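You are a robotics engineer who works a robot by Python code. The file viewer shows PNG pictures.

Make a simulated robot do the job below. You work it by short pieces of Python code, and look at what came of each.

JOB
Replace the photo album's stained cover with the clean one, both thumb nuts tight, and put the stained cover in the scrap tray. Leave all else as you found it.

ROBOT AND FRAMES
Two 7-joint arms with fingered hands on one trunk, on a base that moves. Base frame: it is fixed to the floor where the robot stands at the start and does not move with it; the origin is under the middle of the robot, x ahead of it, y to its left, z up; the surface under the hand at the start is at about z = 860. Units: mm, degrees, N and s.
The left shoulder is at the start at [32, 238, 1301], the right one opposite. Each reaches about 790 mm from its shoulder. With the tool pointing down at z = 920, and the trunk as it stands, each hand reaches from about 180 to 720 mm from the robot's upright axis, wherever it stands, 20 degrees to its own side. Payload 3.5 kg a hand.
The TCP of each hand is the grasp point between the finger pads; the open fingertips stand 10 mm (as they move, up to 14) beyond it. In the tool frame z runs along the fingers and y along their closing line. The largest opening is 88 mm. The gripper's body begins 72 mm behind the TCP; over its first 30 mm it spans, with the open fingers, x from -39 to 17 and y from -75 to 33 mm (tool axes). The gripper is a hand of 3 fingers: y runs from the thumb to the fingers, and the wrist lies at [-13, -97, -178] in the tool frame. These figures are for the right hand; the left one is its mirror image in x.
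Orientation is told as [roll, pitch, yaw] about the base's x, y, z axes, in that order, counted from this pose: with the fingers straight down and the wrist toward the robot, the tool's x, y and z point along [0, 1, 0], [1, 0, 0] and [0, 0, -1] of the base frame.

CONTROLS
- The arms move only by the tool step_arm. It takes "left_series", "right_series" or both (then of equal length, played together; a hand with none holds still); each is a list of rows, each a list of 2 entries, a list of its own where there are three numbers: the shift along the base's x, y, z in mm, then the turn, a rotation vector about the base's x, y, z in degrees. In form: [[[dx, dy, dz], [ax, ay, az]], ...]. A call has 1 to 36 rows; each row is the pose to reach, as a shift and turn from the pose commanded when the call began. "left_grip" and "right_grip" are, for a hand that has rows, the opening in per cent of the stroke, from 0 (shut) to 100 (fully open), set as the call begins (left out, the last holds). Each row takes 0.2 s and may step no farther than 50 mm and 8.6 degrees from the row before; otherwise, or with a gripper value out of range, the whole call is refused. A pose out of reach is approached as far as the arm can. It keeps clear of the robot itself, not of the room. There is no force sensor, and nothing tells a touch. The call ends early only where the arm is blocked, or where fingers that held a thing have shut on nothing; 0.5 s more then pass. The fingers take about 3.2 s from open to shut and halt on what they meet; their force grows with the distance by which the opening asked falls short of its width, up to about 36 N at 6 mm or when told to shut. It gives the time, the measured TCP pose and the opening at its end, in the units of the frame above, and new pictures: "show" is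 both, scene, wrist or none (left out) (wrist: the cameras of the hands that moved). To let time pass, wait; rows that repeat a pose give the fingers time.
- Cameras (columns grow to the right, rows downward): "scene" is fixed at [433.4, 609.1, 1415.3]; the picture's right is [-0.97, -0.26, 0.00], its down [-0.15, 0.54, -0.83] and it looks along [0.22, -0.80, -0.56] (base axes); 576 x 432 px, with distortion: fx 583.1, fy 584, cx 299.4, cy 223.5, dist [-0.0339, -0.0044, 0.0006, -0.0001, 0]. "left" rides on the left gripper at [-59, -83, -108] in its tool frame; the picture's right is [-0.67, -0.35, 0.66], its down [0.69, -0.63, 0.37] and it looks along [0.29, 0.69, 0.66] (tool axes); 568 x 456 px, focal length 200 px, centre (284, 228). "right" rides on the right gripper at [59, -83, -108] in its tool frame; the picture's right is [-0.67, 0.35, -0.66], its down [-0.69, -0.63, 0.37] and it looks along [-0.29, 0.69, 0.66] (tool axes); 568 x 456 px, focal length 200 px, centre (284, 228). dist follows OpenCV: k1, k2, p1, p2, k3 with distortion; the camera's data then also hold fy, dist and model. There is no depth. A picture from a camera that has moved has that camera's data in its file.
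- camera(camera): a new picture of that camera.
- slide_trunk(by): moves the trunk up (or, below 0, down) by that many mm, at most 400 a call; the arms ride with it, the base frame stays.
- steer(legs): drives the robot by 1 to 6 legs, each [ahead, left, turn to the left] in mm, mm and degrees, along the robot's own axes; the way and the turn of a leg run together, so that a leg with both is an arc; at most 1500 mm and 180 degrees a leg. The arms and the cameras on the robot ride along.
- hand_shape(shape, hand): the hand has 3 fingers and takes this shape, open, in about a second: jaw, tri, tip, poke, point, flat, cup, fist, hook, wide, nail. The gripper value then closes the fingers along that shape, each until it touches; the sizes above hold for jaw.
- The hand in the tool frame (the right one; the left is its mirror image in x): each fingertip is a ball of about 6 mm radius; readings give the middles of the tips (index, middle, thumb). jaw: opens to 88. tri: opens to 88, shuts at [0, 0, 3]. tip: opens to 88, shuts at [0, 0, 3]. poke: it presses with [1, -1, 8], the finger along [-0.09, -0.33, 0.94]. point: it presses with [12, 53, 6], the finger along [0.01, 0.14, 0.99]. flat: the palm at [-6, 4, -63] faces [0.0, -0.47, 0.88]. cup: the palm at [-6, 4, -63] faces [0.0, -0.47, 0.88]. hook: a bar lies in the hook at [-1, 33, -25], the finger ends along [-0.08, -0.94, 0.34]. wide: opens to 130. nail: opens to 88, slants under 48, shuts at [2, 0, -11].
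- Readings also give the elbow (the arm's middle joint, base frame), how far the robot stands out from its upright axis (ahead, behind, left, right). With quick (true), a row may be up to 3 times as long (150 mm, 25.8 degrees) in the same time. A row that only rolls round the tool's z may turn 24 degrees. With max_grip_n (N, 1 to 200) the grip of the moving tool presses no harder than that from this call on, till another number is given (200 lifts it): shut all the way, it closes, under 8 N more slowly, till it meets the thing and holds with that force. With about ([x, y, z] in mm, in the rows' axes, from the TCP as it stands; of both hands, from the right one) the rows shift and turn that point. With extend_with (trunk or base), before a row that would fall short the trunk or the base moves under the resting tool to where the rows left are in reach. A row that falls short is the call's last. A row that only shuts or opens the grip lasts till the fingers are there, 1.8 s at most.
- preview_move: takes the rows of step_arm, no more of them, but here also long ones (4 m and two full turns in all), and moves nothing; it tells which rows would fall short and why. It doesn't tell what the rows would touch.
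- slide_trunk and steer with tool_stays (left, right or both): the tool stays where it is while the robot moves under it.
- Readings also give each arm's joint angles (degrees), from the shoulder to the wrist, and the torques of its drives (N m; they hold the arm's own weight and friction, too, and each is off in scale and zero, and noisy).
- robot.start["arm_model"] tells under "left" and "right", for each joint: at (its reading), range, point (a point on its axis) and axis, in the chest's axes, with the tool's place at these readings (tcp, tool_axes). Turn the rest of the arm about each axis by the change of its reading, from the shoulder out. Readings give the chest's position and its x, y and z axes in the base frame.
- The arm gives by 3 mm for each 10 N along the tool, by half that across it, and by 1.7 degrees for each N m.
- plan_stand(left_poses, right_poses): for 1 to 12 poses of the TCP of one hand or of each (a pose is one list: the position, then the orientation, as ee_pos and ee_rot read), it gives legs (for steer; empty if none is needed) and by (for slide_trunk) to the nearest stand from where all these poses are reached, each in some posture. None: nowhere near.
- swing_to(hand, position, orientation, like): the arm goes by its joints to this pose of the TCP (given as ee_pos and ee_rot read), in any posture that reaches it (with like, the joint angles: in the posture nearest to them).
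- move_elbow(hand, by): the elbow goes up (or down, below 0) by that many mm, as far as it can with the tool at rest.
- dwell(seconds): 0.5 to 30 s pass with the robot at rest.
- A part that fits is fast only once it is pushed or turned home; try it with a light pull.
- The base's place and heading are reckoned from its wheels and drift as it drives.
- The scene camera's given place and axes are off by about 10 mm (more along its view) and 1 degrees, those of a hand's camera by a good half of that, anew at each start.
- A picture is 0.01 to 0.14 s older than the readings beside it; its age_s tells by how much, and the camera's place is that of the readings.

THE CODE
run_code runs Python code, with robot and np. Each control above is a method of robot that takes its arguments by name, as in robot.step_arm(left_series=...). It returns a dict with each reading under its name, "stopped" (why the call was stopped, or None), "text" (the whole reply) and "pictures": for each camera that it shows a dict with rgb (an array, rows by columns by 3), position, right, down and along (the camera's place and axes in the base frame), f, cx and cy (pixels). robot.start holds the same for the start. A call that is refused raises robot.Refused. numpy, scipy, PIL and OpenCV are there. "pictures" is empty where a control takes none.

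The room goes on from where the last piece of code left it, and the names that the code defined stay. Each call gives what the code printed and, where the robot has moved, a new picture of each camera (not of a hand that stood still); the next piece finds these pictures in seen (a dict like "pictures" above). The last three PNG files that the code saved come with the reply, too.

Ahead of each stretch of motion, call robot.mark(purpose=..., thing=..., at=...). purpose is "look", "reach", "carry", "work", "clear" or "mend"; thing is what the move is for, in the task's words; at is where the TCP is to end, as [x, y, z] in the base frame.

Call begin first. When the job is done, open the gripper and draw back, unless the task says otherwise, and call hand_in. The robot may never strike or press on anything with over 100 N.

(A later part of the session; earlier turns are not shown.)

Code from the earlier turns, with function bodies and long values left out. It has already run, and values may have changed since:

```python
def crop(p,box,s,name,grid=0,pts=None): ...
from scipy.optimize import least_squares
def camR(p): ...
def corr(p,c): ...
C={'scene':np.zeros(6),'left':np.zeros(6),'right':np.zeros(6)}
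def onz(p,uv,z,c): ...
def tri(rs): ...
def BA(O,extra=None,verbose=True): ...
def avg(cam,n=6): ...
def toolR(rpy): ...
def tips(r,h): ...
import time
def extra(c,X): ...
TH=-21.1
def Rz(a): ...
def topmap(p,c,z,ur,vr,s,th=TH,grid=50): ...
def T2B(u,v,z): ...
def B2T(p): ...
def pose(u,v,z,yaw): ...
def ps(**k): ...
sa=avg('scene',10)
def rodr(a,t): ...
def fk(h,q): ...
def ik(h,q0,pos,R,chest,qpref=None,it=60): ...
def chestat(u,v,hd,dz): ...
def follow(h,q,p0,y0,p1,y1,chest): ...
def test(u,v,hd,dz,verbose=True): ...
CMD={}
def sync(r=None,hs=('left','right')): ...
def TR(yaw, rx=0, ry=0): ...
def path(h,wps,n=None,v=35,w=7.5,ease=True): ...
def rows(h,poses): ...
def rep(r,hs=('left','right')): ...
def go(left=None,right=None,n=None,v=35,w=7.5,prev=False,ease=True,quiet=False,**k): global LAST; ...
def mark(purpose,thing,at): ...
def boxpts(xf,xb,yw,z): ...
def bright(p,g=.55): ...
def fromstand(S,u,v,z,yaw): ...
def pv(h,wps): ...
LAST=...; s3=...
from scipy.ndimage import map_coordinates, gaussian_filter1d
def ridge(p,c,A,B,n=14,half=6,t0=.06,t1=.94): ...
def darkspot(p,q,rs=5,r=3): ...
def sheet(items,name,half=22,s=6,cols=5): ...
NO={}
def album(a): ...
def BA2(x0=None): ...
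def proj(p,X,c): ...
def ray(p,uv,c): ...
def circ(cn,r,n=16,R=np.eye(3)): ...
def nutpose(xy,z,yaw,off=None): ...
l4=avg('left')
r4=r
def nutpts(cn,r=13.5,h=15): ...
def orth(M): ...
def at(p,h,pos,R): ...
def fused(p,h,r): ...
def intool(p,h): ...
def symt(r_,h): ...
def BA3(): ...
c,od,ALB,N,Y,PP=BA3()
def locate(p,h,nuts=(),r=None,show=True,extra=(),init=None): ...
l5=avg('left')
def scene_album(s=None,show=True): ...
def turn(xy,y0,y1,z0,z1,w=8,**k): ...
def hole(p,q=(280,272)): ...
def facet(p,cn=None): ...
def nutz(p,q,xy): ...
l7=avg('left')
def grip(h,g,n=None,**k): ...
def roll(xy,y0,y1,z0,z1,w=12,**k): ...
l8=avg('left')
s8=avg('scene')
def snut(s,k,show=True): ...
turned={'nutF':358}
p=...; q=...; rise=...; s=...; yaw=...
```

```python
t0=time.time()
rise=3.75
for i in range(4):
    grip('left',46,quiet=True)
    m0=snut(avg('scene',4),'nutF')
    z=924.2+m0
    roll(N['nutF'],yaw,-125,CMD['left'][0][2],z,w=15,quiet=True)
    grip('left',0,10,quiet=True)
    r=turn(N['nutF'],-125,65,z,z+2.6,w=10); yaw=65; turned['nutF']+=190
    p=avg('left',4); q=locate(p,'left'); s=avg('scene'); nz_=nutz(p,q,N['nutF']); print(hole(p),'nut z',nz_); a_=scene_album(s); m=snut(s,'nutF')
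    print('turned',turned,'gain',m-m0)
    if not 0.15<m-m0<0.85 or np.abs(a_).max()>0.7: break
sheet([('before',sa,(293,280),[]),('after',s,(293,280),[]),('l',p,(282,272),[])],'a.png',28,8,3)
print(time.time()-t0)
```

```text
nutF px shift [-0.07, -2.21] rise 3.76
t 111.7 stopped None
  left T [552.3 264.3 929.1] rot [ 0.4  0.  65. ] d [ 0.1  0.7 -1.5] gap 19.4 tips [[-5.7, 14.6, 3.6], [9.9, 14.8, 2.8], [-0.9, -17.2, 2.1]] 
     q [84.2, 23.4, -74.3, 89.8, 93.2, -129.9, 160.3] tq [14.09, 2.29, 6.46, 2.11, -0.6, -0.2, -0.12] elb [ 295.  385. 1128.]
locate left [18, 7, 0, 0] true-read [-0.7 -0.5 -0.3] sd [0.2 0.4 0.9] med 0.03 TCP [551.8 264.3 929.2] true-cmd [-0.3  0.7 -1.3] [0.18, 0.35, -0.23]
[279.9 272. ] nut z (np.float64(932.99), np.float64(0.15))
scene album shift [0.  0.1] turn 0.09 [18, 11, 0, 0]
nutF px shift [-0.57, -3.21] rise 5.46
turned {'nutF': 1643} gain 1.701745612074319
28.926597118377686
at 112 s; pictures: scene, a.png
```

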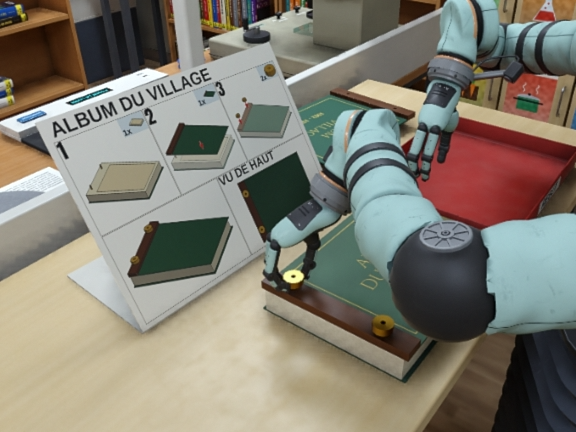

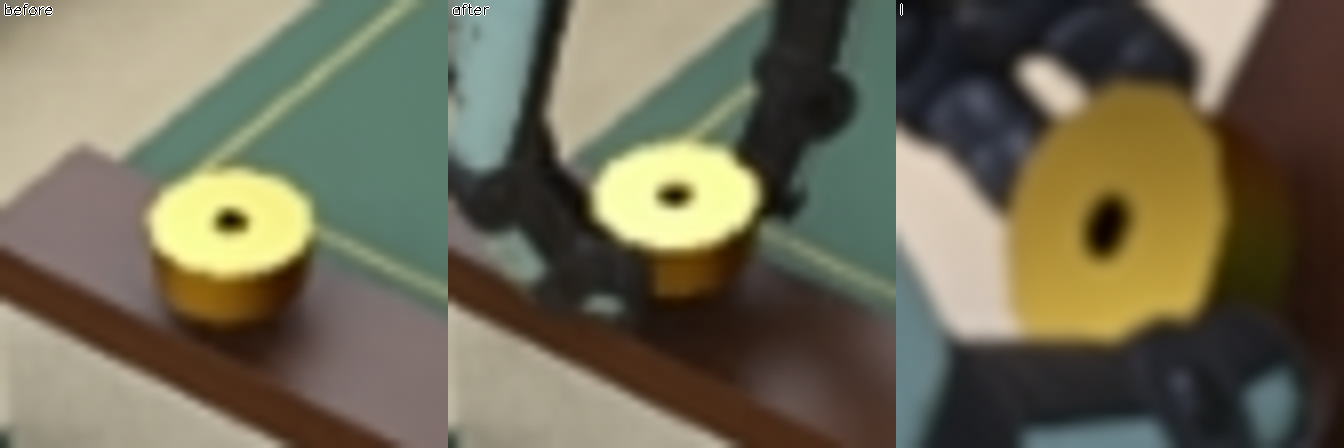

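```python
PARK=T2B(520,385,0)
mark('carry','far thumb nut',nutpose(PARK,877,0)[0])
r=go(left=[nutpose(N['nutF'],945,65)],v=6)
p=avg('left',4); s=avg('scene',4); print(hole(p)); a_=scene_album(s)
if np.linalg.norm(hole(p)-[280,272])<2 and np.abs(a_).max()<0.7:
    r=go(left=[nutpose(T2B(535,340,0),945,30),nutpose(PARK,920,5),nutpose(PARK,886,0)],v=25)
l9=avg('left'); s9=avg('scene'); rr9=avg('right'); print(hole(l9)); q=locate(l9,'left')
crop(s9,(170,250,330,400),7,'a.png',10); crop(bright(rr9),(250,120,350,220),9,'b.png',10)
```

```text
t 112.9 stopped None
  left T [553.  264.8 943.5] rot [ 0.3  0.  65. ] d [ 0.9  1.2 -1.5] gap 19.4 tips [[-5.7, 14.6, 3.6], [9.9, 14.8, 2.8], [-0.9, -17.2, 2.1]] 
     q [85.9, 24.1, -74.0, 90.6, 95.7, -131.0, 160.9] tq [14.28, 3.03, 6.76, 2.28, -0.6, -0.23, -0.13] elb [ 300.  389. 1138.]
[279.8 272. ]
scene album shift [0.  0.1] turn 0.03 [18, 12, 0, 1]
t 116.3 stopped None
  left T [521.8 383.9 884.3] rot [0.2 0.1 0.1] d [ 2.   0.2 -1.7] gap 18.3 tips [[-5.1, 15.1, 3.0], [10.0, 15.4, 3.3], [-0.4, -16.4, 2.9]] 
     q [61.6, 51.3, -60.0, 98.3, 71.0, -64.1, 49.3] tq [12.79, 4.7, 7.31, 2.94, -0.25, 0.29, -0.1] elb [ 152.  491. 1087.]
[279.4 273.8]
locate left [11, 2, 0, 0] true-read [-0.4 -0.2 -0.4] sd [0.6 0.7 0.6] med 0.12 TCP [521.1 382.8 884.3] true-cmd [ 1.3 -0.9 -1.7] [0.21, 0.06, 0.03]
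at 116 s; pictures: scene, left, a.png, b.png
```

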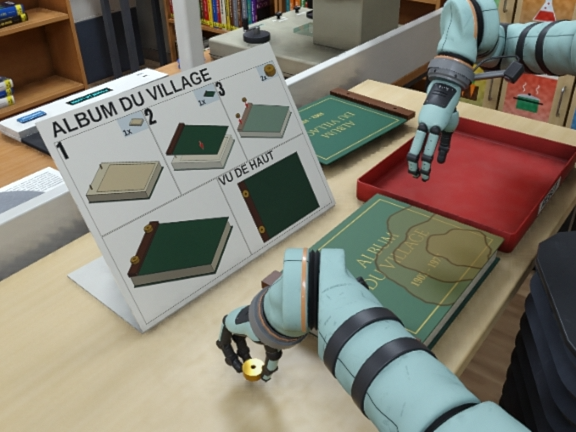

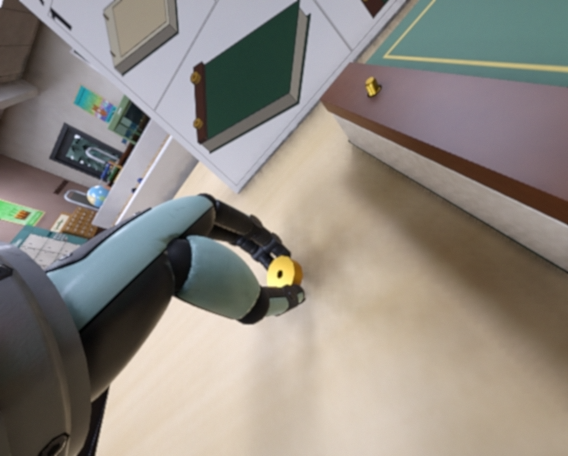

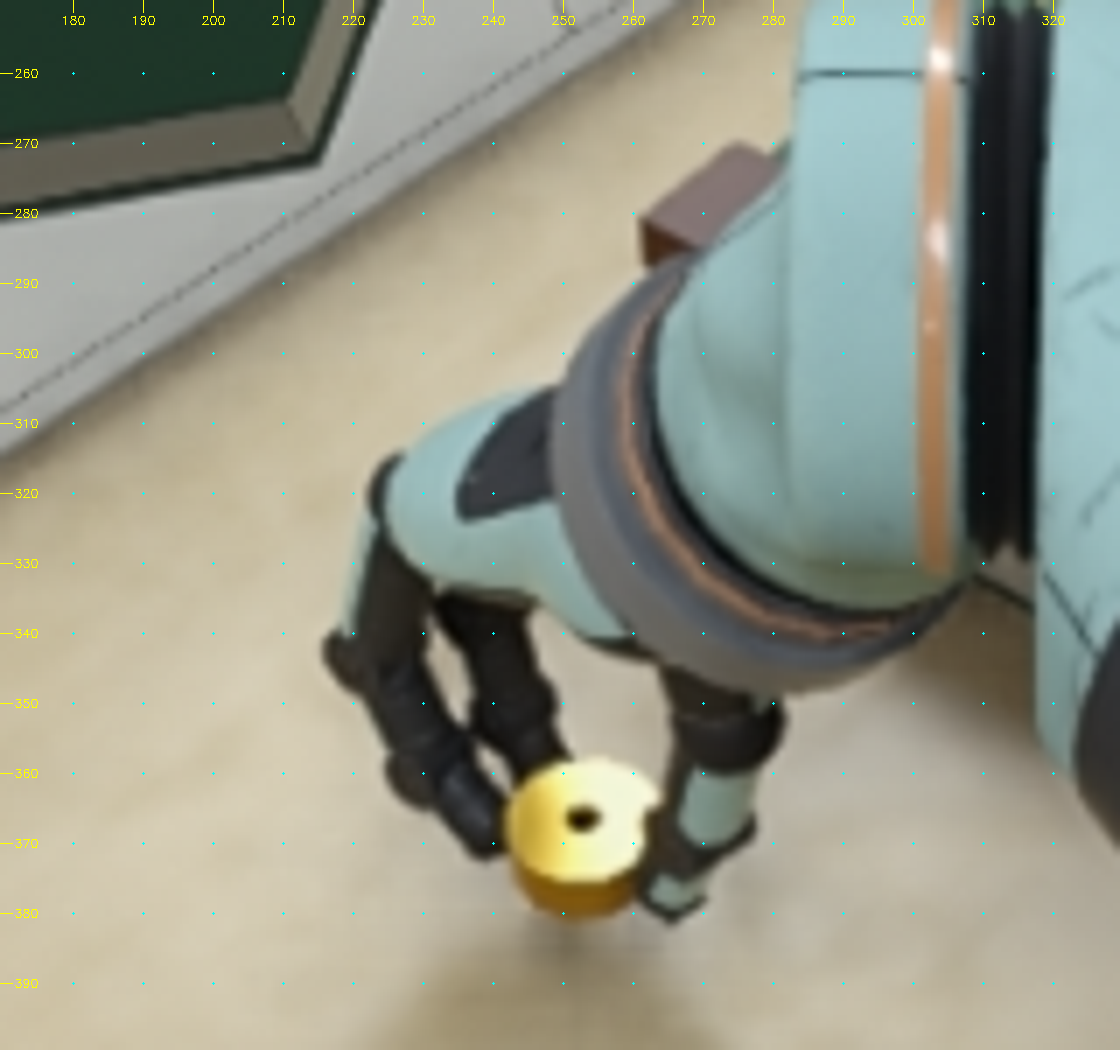

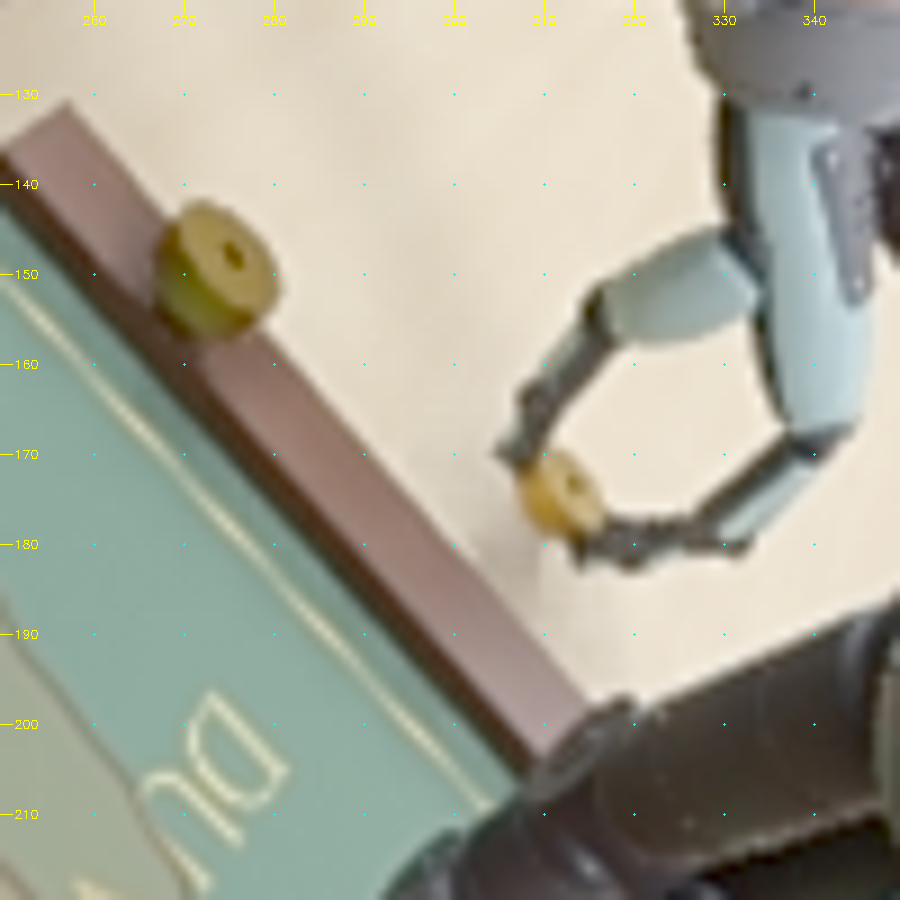

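```python
def nutfit(p,show=True):
    """centre of the held nut's top face and its axis, in the tool frame"""
    t=intool(p,'left'); h=hole(p); cn=onz(t,h,-2.8,C['left'])
    im=p['rgb'].astype(float); A=np.radians(np.arange(-25,210,4)); rs=np.arange(10.5,17.5,.05); E=[]
    for a in A:
        uv=proj(t,cn+np.c_[rs*np.cos(a),rs*np.sin(a),0*rs],C['left'])
        g=sum(gaussian_filter1d(map_coordinates(im[...,k],[uv[:,1],uv[:,0]],order=1),8,order=1)**2 for k in range(3)); E.append(uv[np.argmax(g)])
    rays=[ray(t,e,C['left']) for e in E]; o=rays[0][0]; D=np.array([r_[1] for r_ in rays])
    def f(x):
        n=np.r_[x[3],x[4],1]; n/=np.linalg.norm(n); Xp=o+D*((x[:3]-o)@n/(D@n))[:,None]
        return np.r_[np.arcsinh((np.linalg.norm(Xp-x[:3],axis=1)-13.7)/.25),(proj(t,x[:3],C['left'])-h)/.1]
    x=least_squares(f,np.r_[cn,0,0]).x
    if show: print('nut top in tool',x[:3],'axis tilt (x,y) deg',np.degrees(x[3:]))
    return x
for p in (l5,l7,l8,l9): nutfit(p)
q9=locate(l9,'left')
pf=np.r_[N['nutF'][:2],910.7]
crop(l9,(320,55,410,155),10,'a.png',10,proj(q9,np.r_[[pf],[pf+[0,0,8]],circ(pf+[0,0,8],2.5,8),circ(pf,3.2,8)],C['left']))
crop(l4,(280,300,350,360),10,'b.png',10)
```

```text
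nut top in tool [ 1.4  0.4 -2.6] axis tilt (x,y) deg [0.5 0.9]
nut top in tool [ 2.9  1.5 -1. ] axis tilt (x,y) deg [-1.6  2.1]
nut top in tool [ 2.  -0.1 -1. ] axis tilt (x,y) deg [-1.7  2. ]
nut top in tool [ 3.4  0.6 -1.3] axis tilt (x,y) deg [-2.7  1.8]
locate left [11, 2, 0, 0] true-read [-0.4 -0.2 -0.4] sd [0.6 0.7 0.6] med 0.12 TCP [521.1 382.8 884.3] true-cmd [ 1.3 -0.9 -1.7] [0.21, 0.06, 0.03]
at 116 s; pictures: a.png, b.png
```

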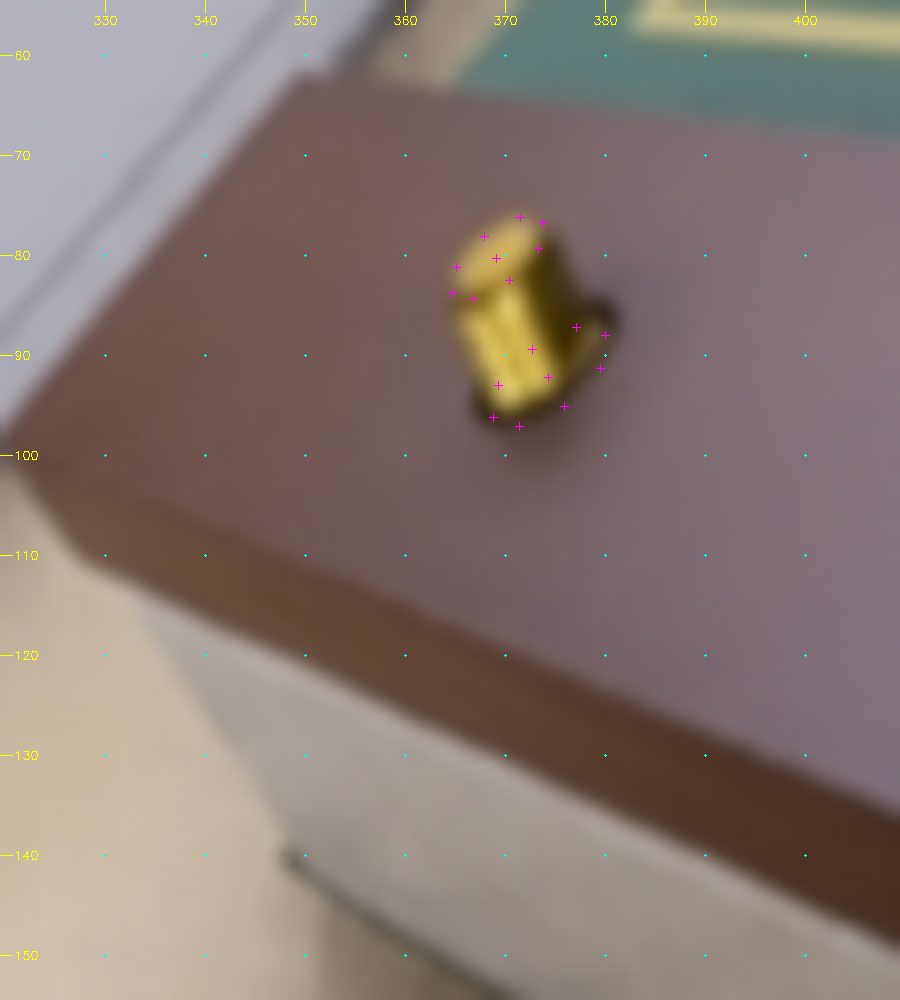

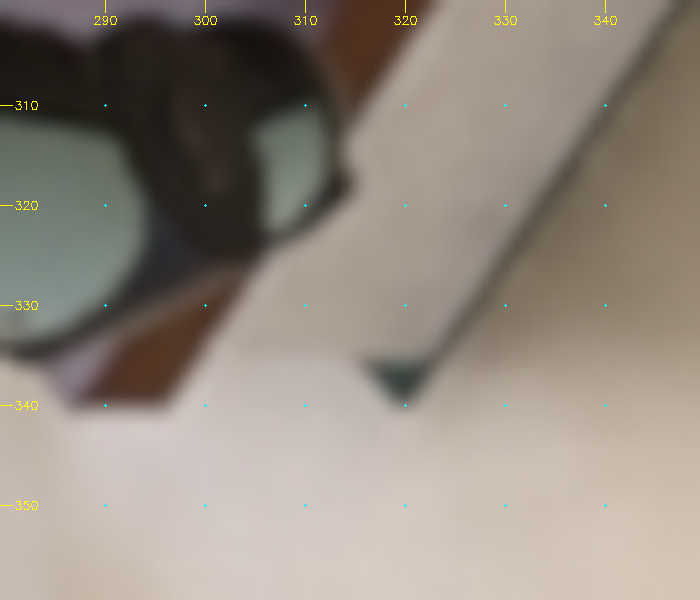

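```python
q4=locate(l4,'left',list(N.values()),r=r4,show=False)
Xc,e=tri([ray(q4,(320.2,340.6),C['left']),ray(q9,(348,141.2),C['left']),ray(sa,(263.4,309),C['scene'])]); print(B2T(Xc),np.array(e))
ZT=float(np.clip(Xc[2],862,865))
r=go(left=[nutpose(PARK,ZT+15-2.6+1.5-0.7,0)],v=3.5)
p=avg('left',4); print(hole(p)); nutfit(p); locate(p,'left')
```

```text
[595.5 278.7 860.9] [0.5 0.9 1.3]
t 117.7 stopped None
  left T [522.  383.9 873.7] rot [0.2 0.1 0.1] d [ 2.2  0.2 -1.5] gap 18.3 tips [[-5.1, 15.1, 3.0], [10.0, 15.4, 3.3], [-0.4, -16.4, 2.9]] 
     q [60.6, 50.6, -60.3, 97.3, 69.6, -62.9, 48.7] tq [12.09, 4.04, 7.03, 2.82, -0.4, 0.36, -0.11] elb [ 148.  492. 1080.]
[279.4 273.8]
nut top in tool [ 3.1  0.3 -1.6] axis tilt (x,y) deg [-2.5  1.4]
locate left [10, 1, 0, 0] true-read [-0.5 -0.7 -0.2] sd [0.6 0.7 0.6] med 0.14 TCP [520.8 383.5 874. ] true-cmd [ 1.  -0.2 -1.2] [0.2, 0.04, 0.09]
at 118 s; pictures: scene, left
```

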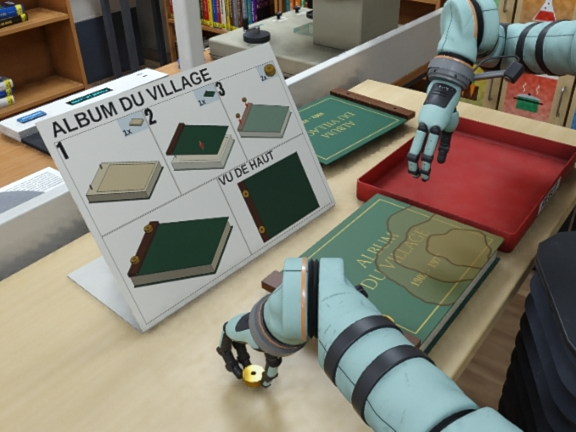

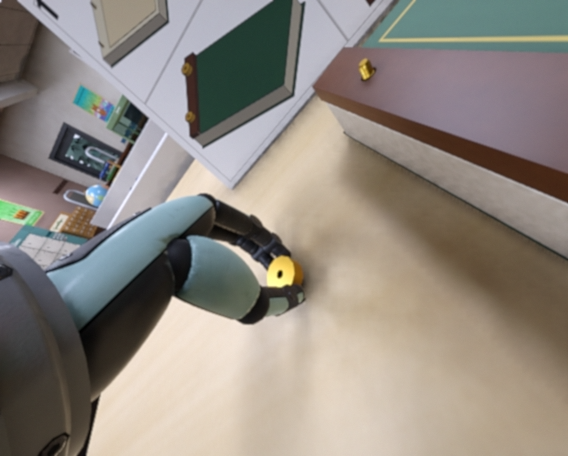

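```python
r=go(left=[nutpose(PARK,873.2,0)])
p=avg('left',4); print(hole(p)); nutfit(p); locate(p,'left')
mark('clear','far thumb nut',nutpose(PARK,940,0)[0])
grip('left',50,quiet=True)
lp=avg('left',6); print(hole(lp)); xn=nutfit(lp); qp=locate(lp,'left'); PARKED=qp['tcp']+qp['R']@xn[:3]; print('parked',B2T(PARKED))
for y0,y1 in ((-130,50),(-140,50),(-145,45)):
    print(y0,y1,pv('left',[nutpose(N['nutN'],924,y) for y in (y0,-40,y1,-40,y0)])[:200])
sheet([('l',lp,(282,272),[]),('s',avg('scene'),(253,375),[])],'a.png',32,8,2)
```

```text
t 118.2 stopped None
  left T [520.7 384.3 871.6] rot [0.2 0.1 0.1] d [ 0.9  0.6 -1.6] gap 18.7 tips [[-5.1, 15.1, 3.0], [10.0, 15.4, 3.3], [-0.4, -16.4, 2.9]] 
     q [60.5, 50.4, -60.3, 97.2, 69.3, -62.7, 48.6] tq [12.23, 4.36, 7.0, 2.92, -0.36, 0.3, -0.11] elb [ 150.  488. 1078.]
[279.4 273.8]
nut top in tool [ 3.1  0.3 -1.7] axis tilt (x,y) deg [-2.5  1.3]
locate left [10, 1, 0, 0] true-read [ 0.1 -0.9  1.1] sd [0.6 0.7 0.5] med 0.26 TCP [521.3 383.  872.3] true-cmd [ 1.5 -0.7 -0.9] [0.18, 0.05, 0.02]
[279.4 273.2]
nut top in tool [ 3.4  1.1 -1.1] axis tilt (x,y) deg [-1.3  1.3]
locate left [10, 1, 0, 0] true-read [-0.6 -0.8 -0.2] sd [0.6 0.7 0.5] med 0.17 TCP [521.2 383.3 871.1] true-cmd [ 1.4 -0.4 -2.1] [0.17, 0.04, 0.02]
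parked [522.3 386.7 872.2]
-130 50 16 rows: every row is in reach
-140 50 16 rows: every row is in reach
-145 45 16 rows: every row is in reach
at 120 s; pictures: scene, left, a.png
```

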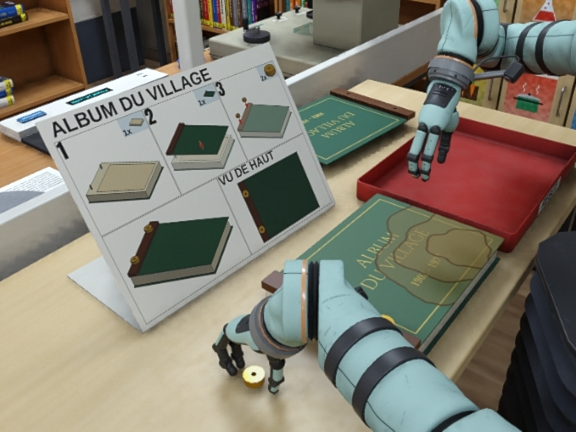

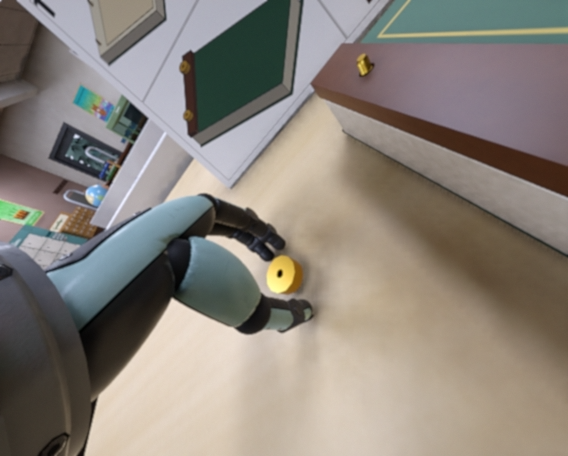

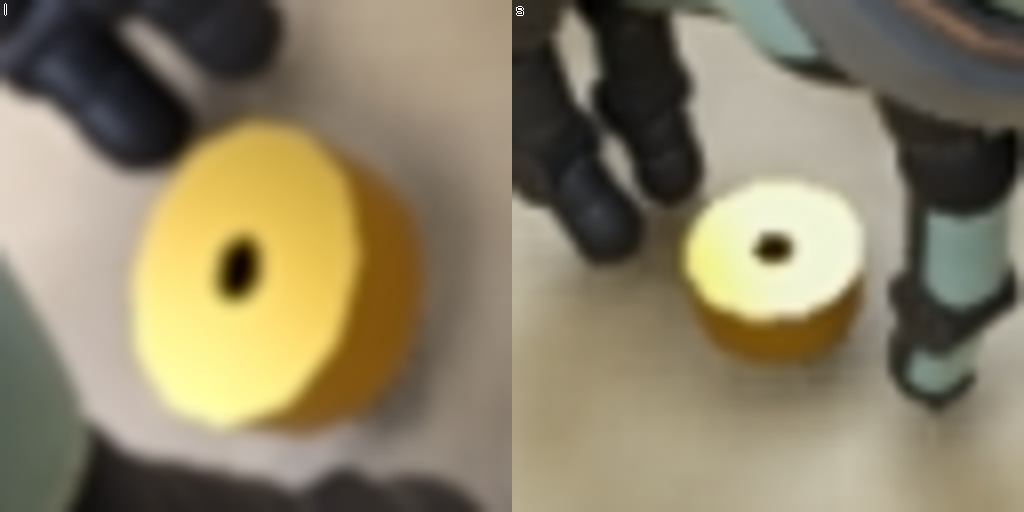

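```python
sp=avg('scene'); PARKPX=darkspot(sp,(253,373),3,3)
Xp,e=tri([ray(qp,hole(lp),C['left']),ray(sp,PARKPX,C['scene'])]); print(B2T(Xp),e); PARKED=Xp
wp=nutpose(N['nutN'],941,-140)
mark('reach','near thumb nut',nutpose(N['nutN'],924.2,-140)[0])
r=go(left=[nutpose(PARK,905,0),nutpose(T2B(470,335,0),950,-65),nutpose(N['nutN'],953,-132),wp],v=22,w=8.3)
p=avg('left'); q=locate(p,'left',[N['nutN']]); nt=q['R'].T@(N['nutN']-q['tcp']); print('nut in tool',nt)
```

```text
[520.8 385.5 873.8] [np.float64(0.29821606745251655), np.float64(0.2982160674525324)]
t 124.1 stopped None
  left T [415.7 266.6 938.9] rot [   0.1   -0.3 -139.9] d [ 1.4  0.7 -2.1] gap 43.2 tips [[-4.8, 27.4, 4.0], [8.8, 28.2, 4.5], [0.4, -29.1, 3.0]] 
     q [76.4, 37.9, -64.8, 88.5, 158.5, -126.1, -58.6] tq [13.08, 3.6, 6.77, 2.54, 0.19, 0.32, -0.12] elb [ 240.  452. 1118.]
locate left [12, 15, 5, 4] true-read [-0.7  0.   1.3] sd [0.2 0.1 0.2] med 0.01 TCP [415.  265.8 940.7] true-cmd [ 0.7 -0.2 -0.3] [-0.32, 0.18, 0.01]
nut in tool [ 0.7  0.5 15. ]
at 124 s; pictures: scene, left
```

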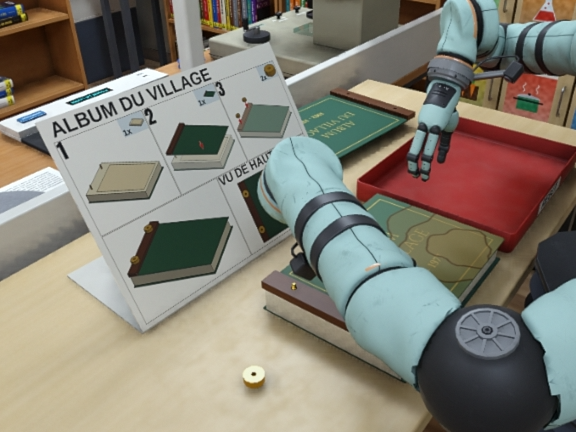

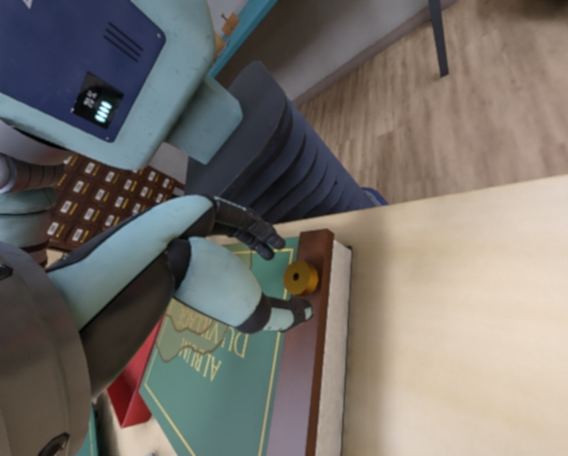

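```python
sF=avg('scene',10)
NOFF=np.array([1.8,0.2,0])
r=go(left=[nutpose(N['nutN'],924.0,-140)],n=2,left_grip=44,quiet=True)
grip('left',0,20)
p=avg('left',4); print(hole(p),facet(p))
mark('work','near thumb nut',nutpose(N['nutN'],928,50)[0])
r=turn(N['nutN'],-140,50,924.0,924.8,w=9); yaw=50; turned['nutN']=190
p=avg('left',4); q=locate(p,'left'); s=avg('scene'); nz_=nutz(p,q,N['nutN']); print(hole(p),facet(p),'nut z',nz_); a_=scene_album(s); m=snut(s,'nutN')
sheet([('before',sa,(383,322),[]),('after',s,(383,322),[]),('l',p,(282,272),[])],'a.png',28,8,3)
```

```text
t 126.2 stopped None
  left T [415.9 267.5 922.6] rot [   0.1   -0.3 -139.8] d [ 1.9  1.2 -1.4] gap 22.5 tips [[-5.1, 14.5, 2.8], [9.1, 16.5, 3.1], [0.3, -17.1, 2.2]] 
     q [74.3, 37.0, -64.7, 87.7, 155.8, -125.5, -59.9] tq [13.43, 3.13, 6.79, 2.41, 0.32, 0.24, -0.14] elb [ 240.  447. 1107.]
[279.5 272.7] (np.float64(12.5), np.float64(0.06), np.float64(13.35))
t 131.3 stopped None
  left T [416.6 262.7 923.5] rot [ 0.2 -0.1 49.8] d [ 0.3 -0.8 -1.3] gap 19.4 tips [[-6.4, 15.3, 3.3], [8.8, 14.7, 4.2], [-0.4, -16.0, 1.5]] 
     q [72.8, 40.0, -73.7, 128.6, 94.4, -140.9, 168.9] tq [11.58, 2.82, 6.61, 2.5, -0.65, -0.23, -0.14] elb [ 222.  459. 1102.]
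locate left [24, 9, 0, 4] true-read [-1.3 -0.1  0.4] sd [0.1 0.2 0.3] med 0.03 TCP [416.7 263.2 923.5] true-cmd [ 0.4 -0.3 -1.3] [0.24, 0.0, -0.18]
[279.4 273.2] (np.float64(9.8), np.float64(0.18), np.float64(13.48)) nut z (np.float64(926.03), np.float64(0.16))
scene album shift [0.  0.1] turn 0.01 [16, 24, 9, 1]
nutN px shift [-0.02, -0.16] rise 0.26
at 131 s; pictures: scene, left, a.png
```

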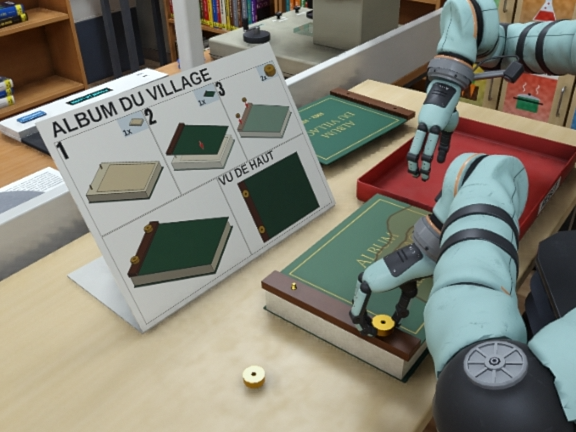

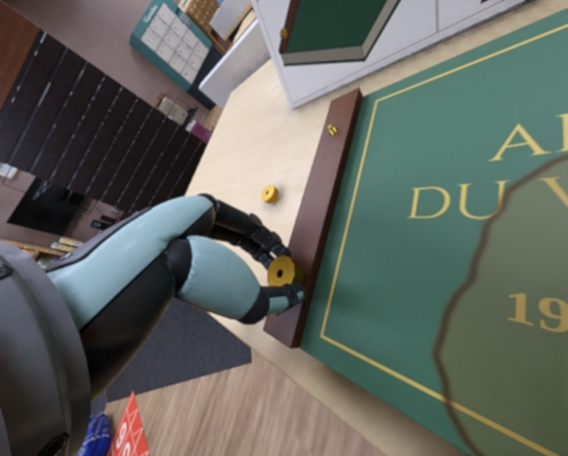

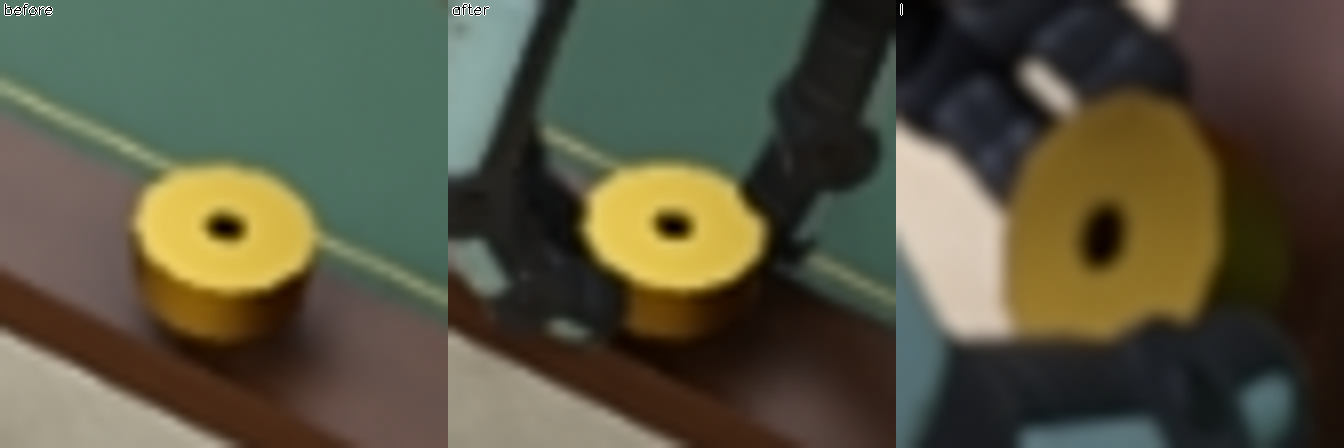

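```python
for i in range(9):
    grip('left',46,quiet=True)
    m0=snut(avg('scene',4),'nutN',False)
    z=924.2+m0
    roll(N['nutN'],yaw,-145,CMD['left'][0][2],z,w=15,quiet=True)
    grip('left',0,10,quiet=True)
    r=turn(N['nutN'],-145,45,z,z+(2.6 if m0>1.4 else 1.0),w=10,quiet=True); yaw=45; turned['nutN']+=190
    p=avg('left',4); q=locate(p,'left'); s=avg('scene'); nz_=nutz(p,q,N['nutN']); a_=scene_album(s,False); m=snut(s,'nutN',False)
    print('turned',turned['nutN'],'rise %.2f gain %.2f'%(m,m-m0),hole(p),'nut z',float(nz_[0]),'album',a_,r['left_joint angles'])
    if not 0.12<m-m0<0.9 or np.abs(a_).max()>0.7: break
sheet([('before',sa,(383,322),[]),('after',s,(383,322),[]),('l',p,(282,272),[])],'a.png',28,8,3)
```

```text
locate left [24, 11, 0, 5] true-read [-2.  -0.2  0.4] sd [0.1 0.2 0.3] med 0.11 TCP [416.4 263.2 924.5] true-cmd [ 0.3 -0.2 -0.9] [0.16, 0.03, -0.65]
turned 380 rise 1.00 gain 0.75 [280. 273.] nut z 926.67 album [0.1 0.  0. ] [70.8, 41.4, -72.0, 130.0, 88.7, -136.3, 159.7]
locate left [24, 11, 0, 5] true-read [-1.   0.   0.1] sd [0.1 0.2 0.3] med 0.02 TCP [416.7 263.2 924.9] true-cmd [ 0.6 -0.2 -1.3] [0.2, 0.11, -0.17]
turned 570 rise 1.53 gain 0.54 [279.8 273.4] nut z 927.08 album [0.1 0.1 0. ] [71.9, 41.6, -73.0, 130.0, 89.1, -135.5, 160.0]
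locate left [24, 11, 0, 5] true-read [-1.9 -0.4  0.3] sd [0.1 0.2 0.3] med 0.04 TCP [416.3 263.7 926. ] true-cmd [ 0.1  0.3 -2.3] [0.05, 0.2, 0.05]
turned 760 rise 1.88 gain 0.35 [281.  273.2] nut z 927.54 album [0.1 0.1 0. ] [74.1, 42.2, -74.3, 130.2, 90.0, -134.1, 160.8]
locate left [24, 11, 0, 5] true-read [-0.7 -0.8  0.9] sd [0.1 0.2 0.3] med 0.04 TCP [416.3 263.3 926.3] true-cmd [ 0.2 -0.1 -2.4] [0.31, 0.06, -0.42]
turned 950 rise 2.47 gain 0.58 [280.1 272.9] nut z 928.33 album [0.1 0.1 0. ] [73.7, 42.1, -74.6, 130.3, 89.1, -133.9, 160.4]
locate left [24, 11, 0, 5] true-read [-0.7 -0.4  0.9] sd [0.1 0.2 0.3] med 0.12 TCP [416.9 263.  927.6] true-cmd [ 0.8 -0.4 -1.7] [0.11, 0.29, -0.43]
turned 1140 rise 3.02 gain 0.57 [280.3 273.9] nut z 928.89 album [0.1 0.1 0. ] [75.2, 42.5, -75.6, 130.2, 89.5, -132.5, 160.8]
locate left [24, 11, 0, 5] true-read [-1.  -0.9  0.1] sd [0.1 0.2 0.3] med 0.04 TCP [416.6 263.  927.7] true-cmd [ 0.5 -0.4 -2.1] [0.05, 0.11, 0.16]
turned 1330 rise 3.38 gain 0.34 [280.3 273.5] nut z 929.2 album [ 0.1  0.1 -0. ] [76.1, 42.6, -76.4, 130.2, 89.4, -131.6, 160.9]
locate left [24, 11, 0, 6] true-read [-1.3  0.1  0.6] sd [0.1 0.2 0.3] med 0.05 TCP [416.2 263.4 928.4] true-cmd [ 0.1  0.1 -1.8] [0.15, -0.04, -0.2]
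turned 1520 rise 4.69 gain 1.31 [279.4 273. ] nut z 931.23 album [0.1 0.1 0. ] [76.7, 43.0, -76.8, 130.4, 89.1, -130.8, 160.4]
at 208 s; pictures: scene, left, a.png
```

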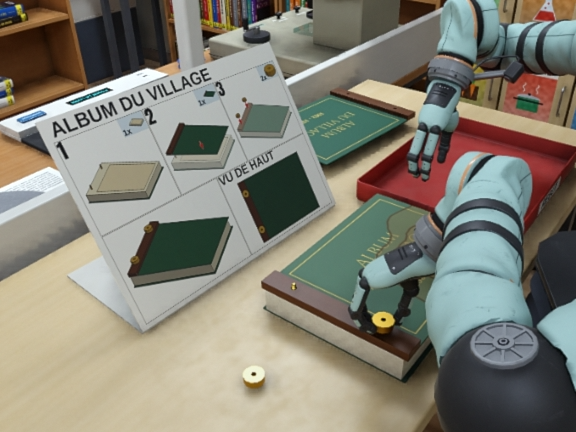

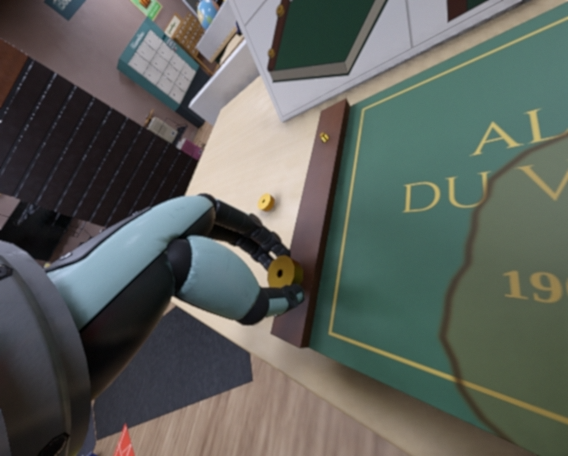

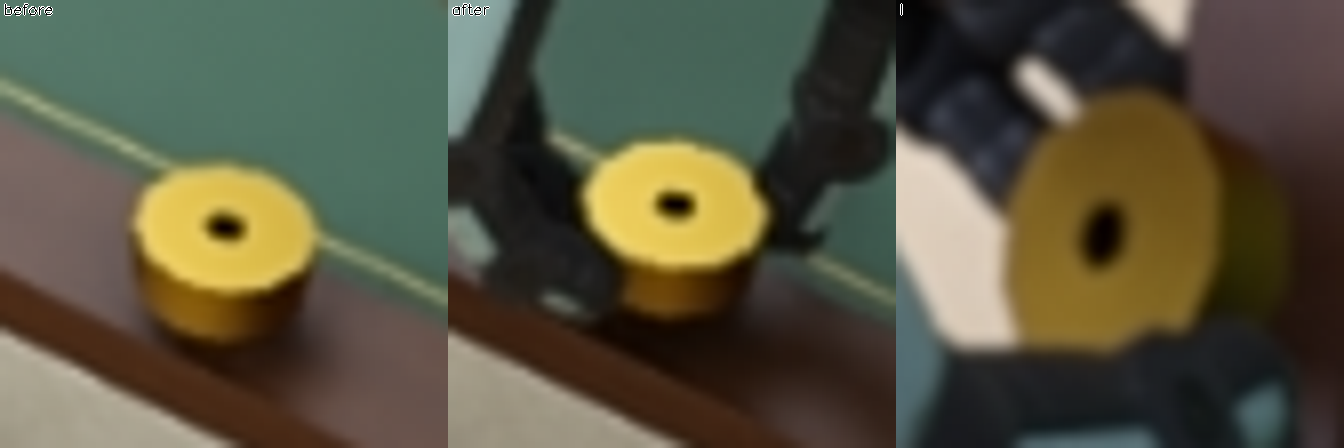

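```python
WAIT=(T2B(480,398,897),TR(-60))
mark('carry','near thumb nut',WAIT[0])
r=go(left=[nutpose(N['nutN'],942,45)],v=4,quiet=True)
p=avg('left',4); s=avg('scene',4); print(hole(p)); a_=scene_album(s)
BARC=(N['nutF']+N['nutN'])/2; AY=ALB[2]-TH; print(AY,np.degrees(np.arctan2(*(N['nutF']-N['nutN'])[1::-1]))-TH)
def barpose(xy,z,yaw,rx=0,ry=0):
    R=TR(yaw,rx,ry); return (np.r_[xy[0],xy[1],z]-R@np.array([-1.,0,0]),R)
if np.linalg.norm(hole(p)-[280,273])<2 and np.abs(a_).max()<0.7:
    mark('reach','stained cover',barpose(BARC,910,90)[0])
    L_=[nutpose(T2B(430,300,0),950,20),nutpose(T2B(465,370,0),935,-35),WAIT]; R_=[barpose(T2B(483,235,0),965,90),barpose(BARC,932,90+AY)]
    if go(left=L_,right=R_,prev=True): r=go(left=L_,right=R_)
l10=avg('left'); rr10=avg('right'); s10=avg('scene',10); r10=LAST
print(hole(l10)); nutfit(l10); ql=locate(l10,'left'); qr=locate(rr10,'right')
```

```text
[279.3 273.1]
scene album shift [0.1 0.2] turn 0.01 [15, 24, 8, 2]
-0.16608976512802442 -0.1802786230568607
15 rows: every row is in reach
t 213.2 stopped None
  left T [481.6 398.4 894.9] rot [  0.1  -0.1 -60.3] d [ 1.6  0.4 -2.1] gap 21.0 tips [[-5.0, 15.5, 2.8], [9.0, 14.6, 2.8], [0.4, -17.1, 2.4]] 
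     q [60.8, 50.3, -51.2, 80.5, 126.3, -81.7, -36.6] tq [13.28, 5.02, 6.69, 2.83, 0.31, 0.35, -0.12] elb [ 154.  487. 1085.]
  right T [483.6 265.4 932. ] rot [ 0.1  0.3 90.1] d [1.6 0.8 0. ] gap 47.7 tips [[4.8, 30.2, 2.3], [-9.5, 30.0, 3.2], [-0.6, -30.3, 2.9]] 
     q [58.6, 24.2, -46.3, 103.3, 77.4, -90.9, 40.2] tq [14.37, 1.45, 4.73, 2.98, 0.06, 0.14, 0.04] elb [ 537. -101. 1022.]
[279.5 273.5]
nut top in tool [-0.2 -3.3 -6.8] axis tilt (x,y) deg [ 5.9 -3.4]
locate left [0, 4, 0, 8] true-read [-1.3  0.   1.2] sd [0.5 0.9 0.5] med 0.43 TCP [480.4 398.5 896.2] true-cmd [ 0.4  0.5 -0.8] [-0.13, -0.22, -0.26]
locate right [24, 5, 0, 2] true-read [-2.5 -0.7 -0. ] sd [0.1 0.1 0.2] med 0.03 TCP [481.6 264.  931.9] true-cmd [-0.4 -0.6 -0.1] [-0.26, 0.1, 0.3]
at 213 s; pictures: scene, right, left
```

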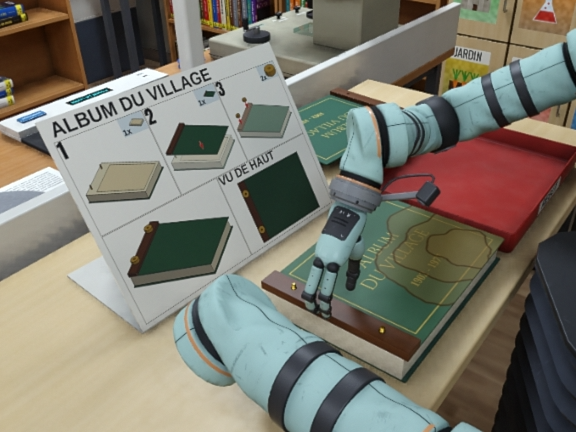

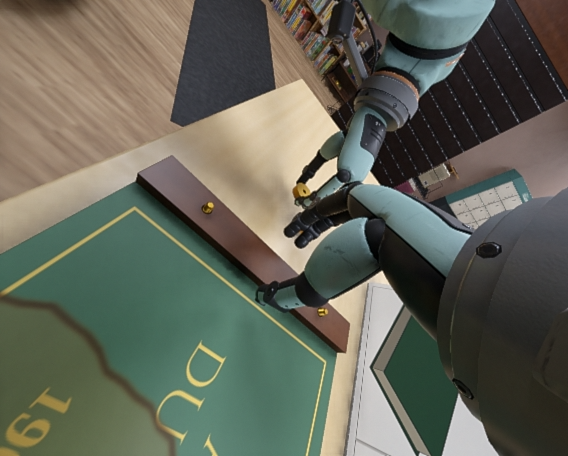

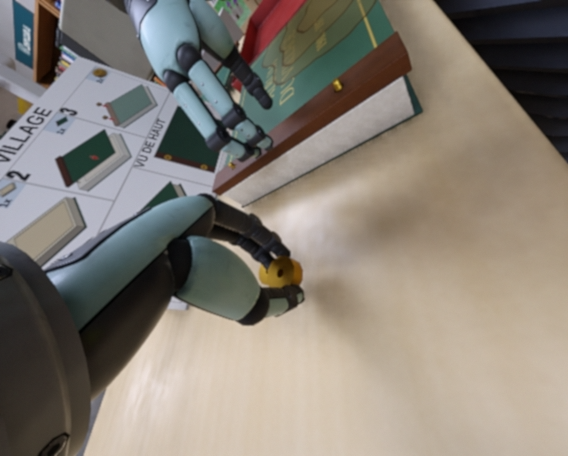

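```python
crop(s3,(340,110,576,270),5,'a.png',10)
def coverpts(cn,yaw,R=None):
    """cn: middle between the holes on the bar's top; local x along the bar, y outward from the plate"""
    R=Rz(yaw+TH) if R is None else R
    L=np.array([[68,0,0],[-68,0,0]]+[[sx*112.3,y,z] for sx in(1,-1) for y,z in((14.5,0),(-14.5,0),(14.5,-11.5),(-14.5,-9),(-290,-9))])
    return cn+L@R.T
cp=coverpts(np.r_[BARC[:2],910.7],AY); posts=np.array([np.r_[N[k][:2],918.7] for k in ('nutF','nutN')])
crop(bright(rr10,.7),(120,140,370,370),4.5,'b.png',0,proj(qr,np.r_[cp,posts],C['right']))
crop(s10,(250,260,430,390),6,'c.png',0,proj(s10,np.r_[cp,posts],C['scene']))
```

```text
at 213 s; pictures: a.png, b.png, c.png
```

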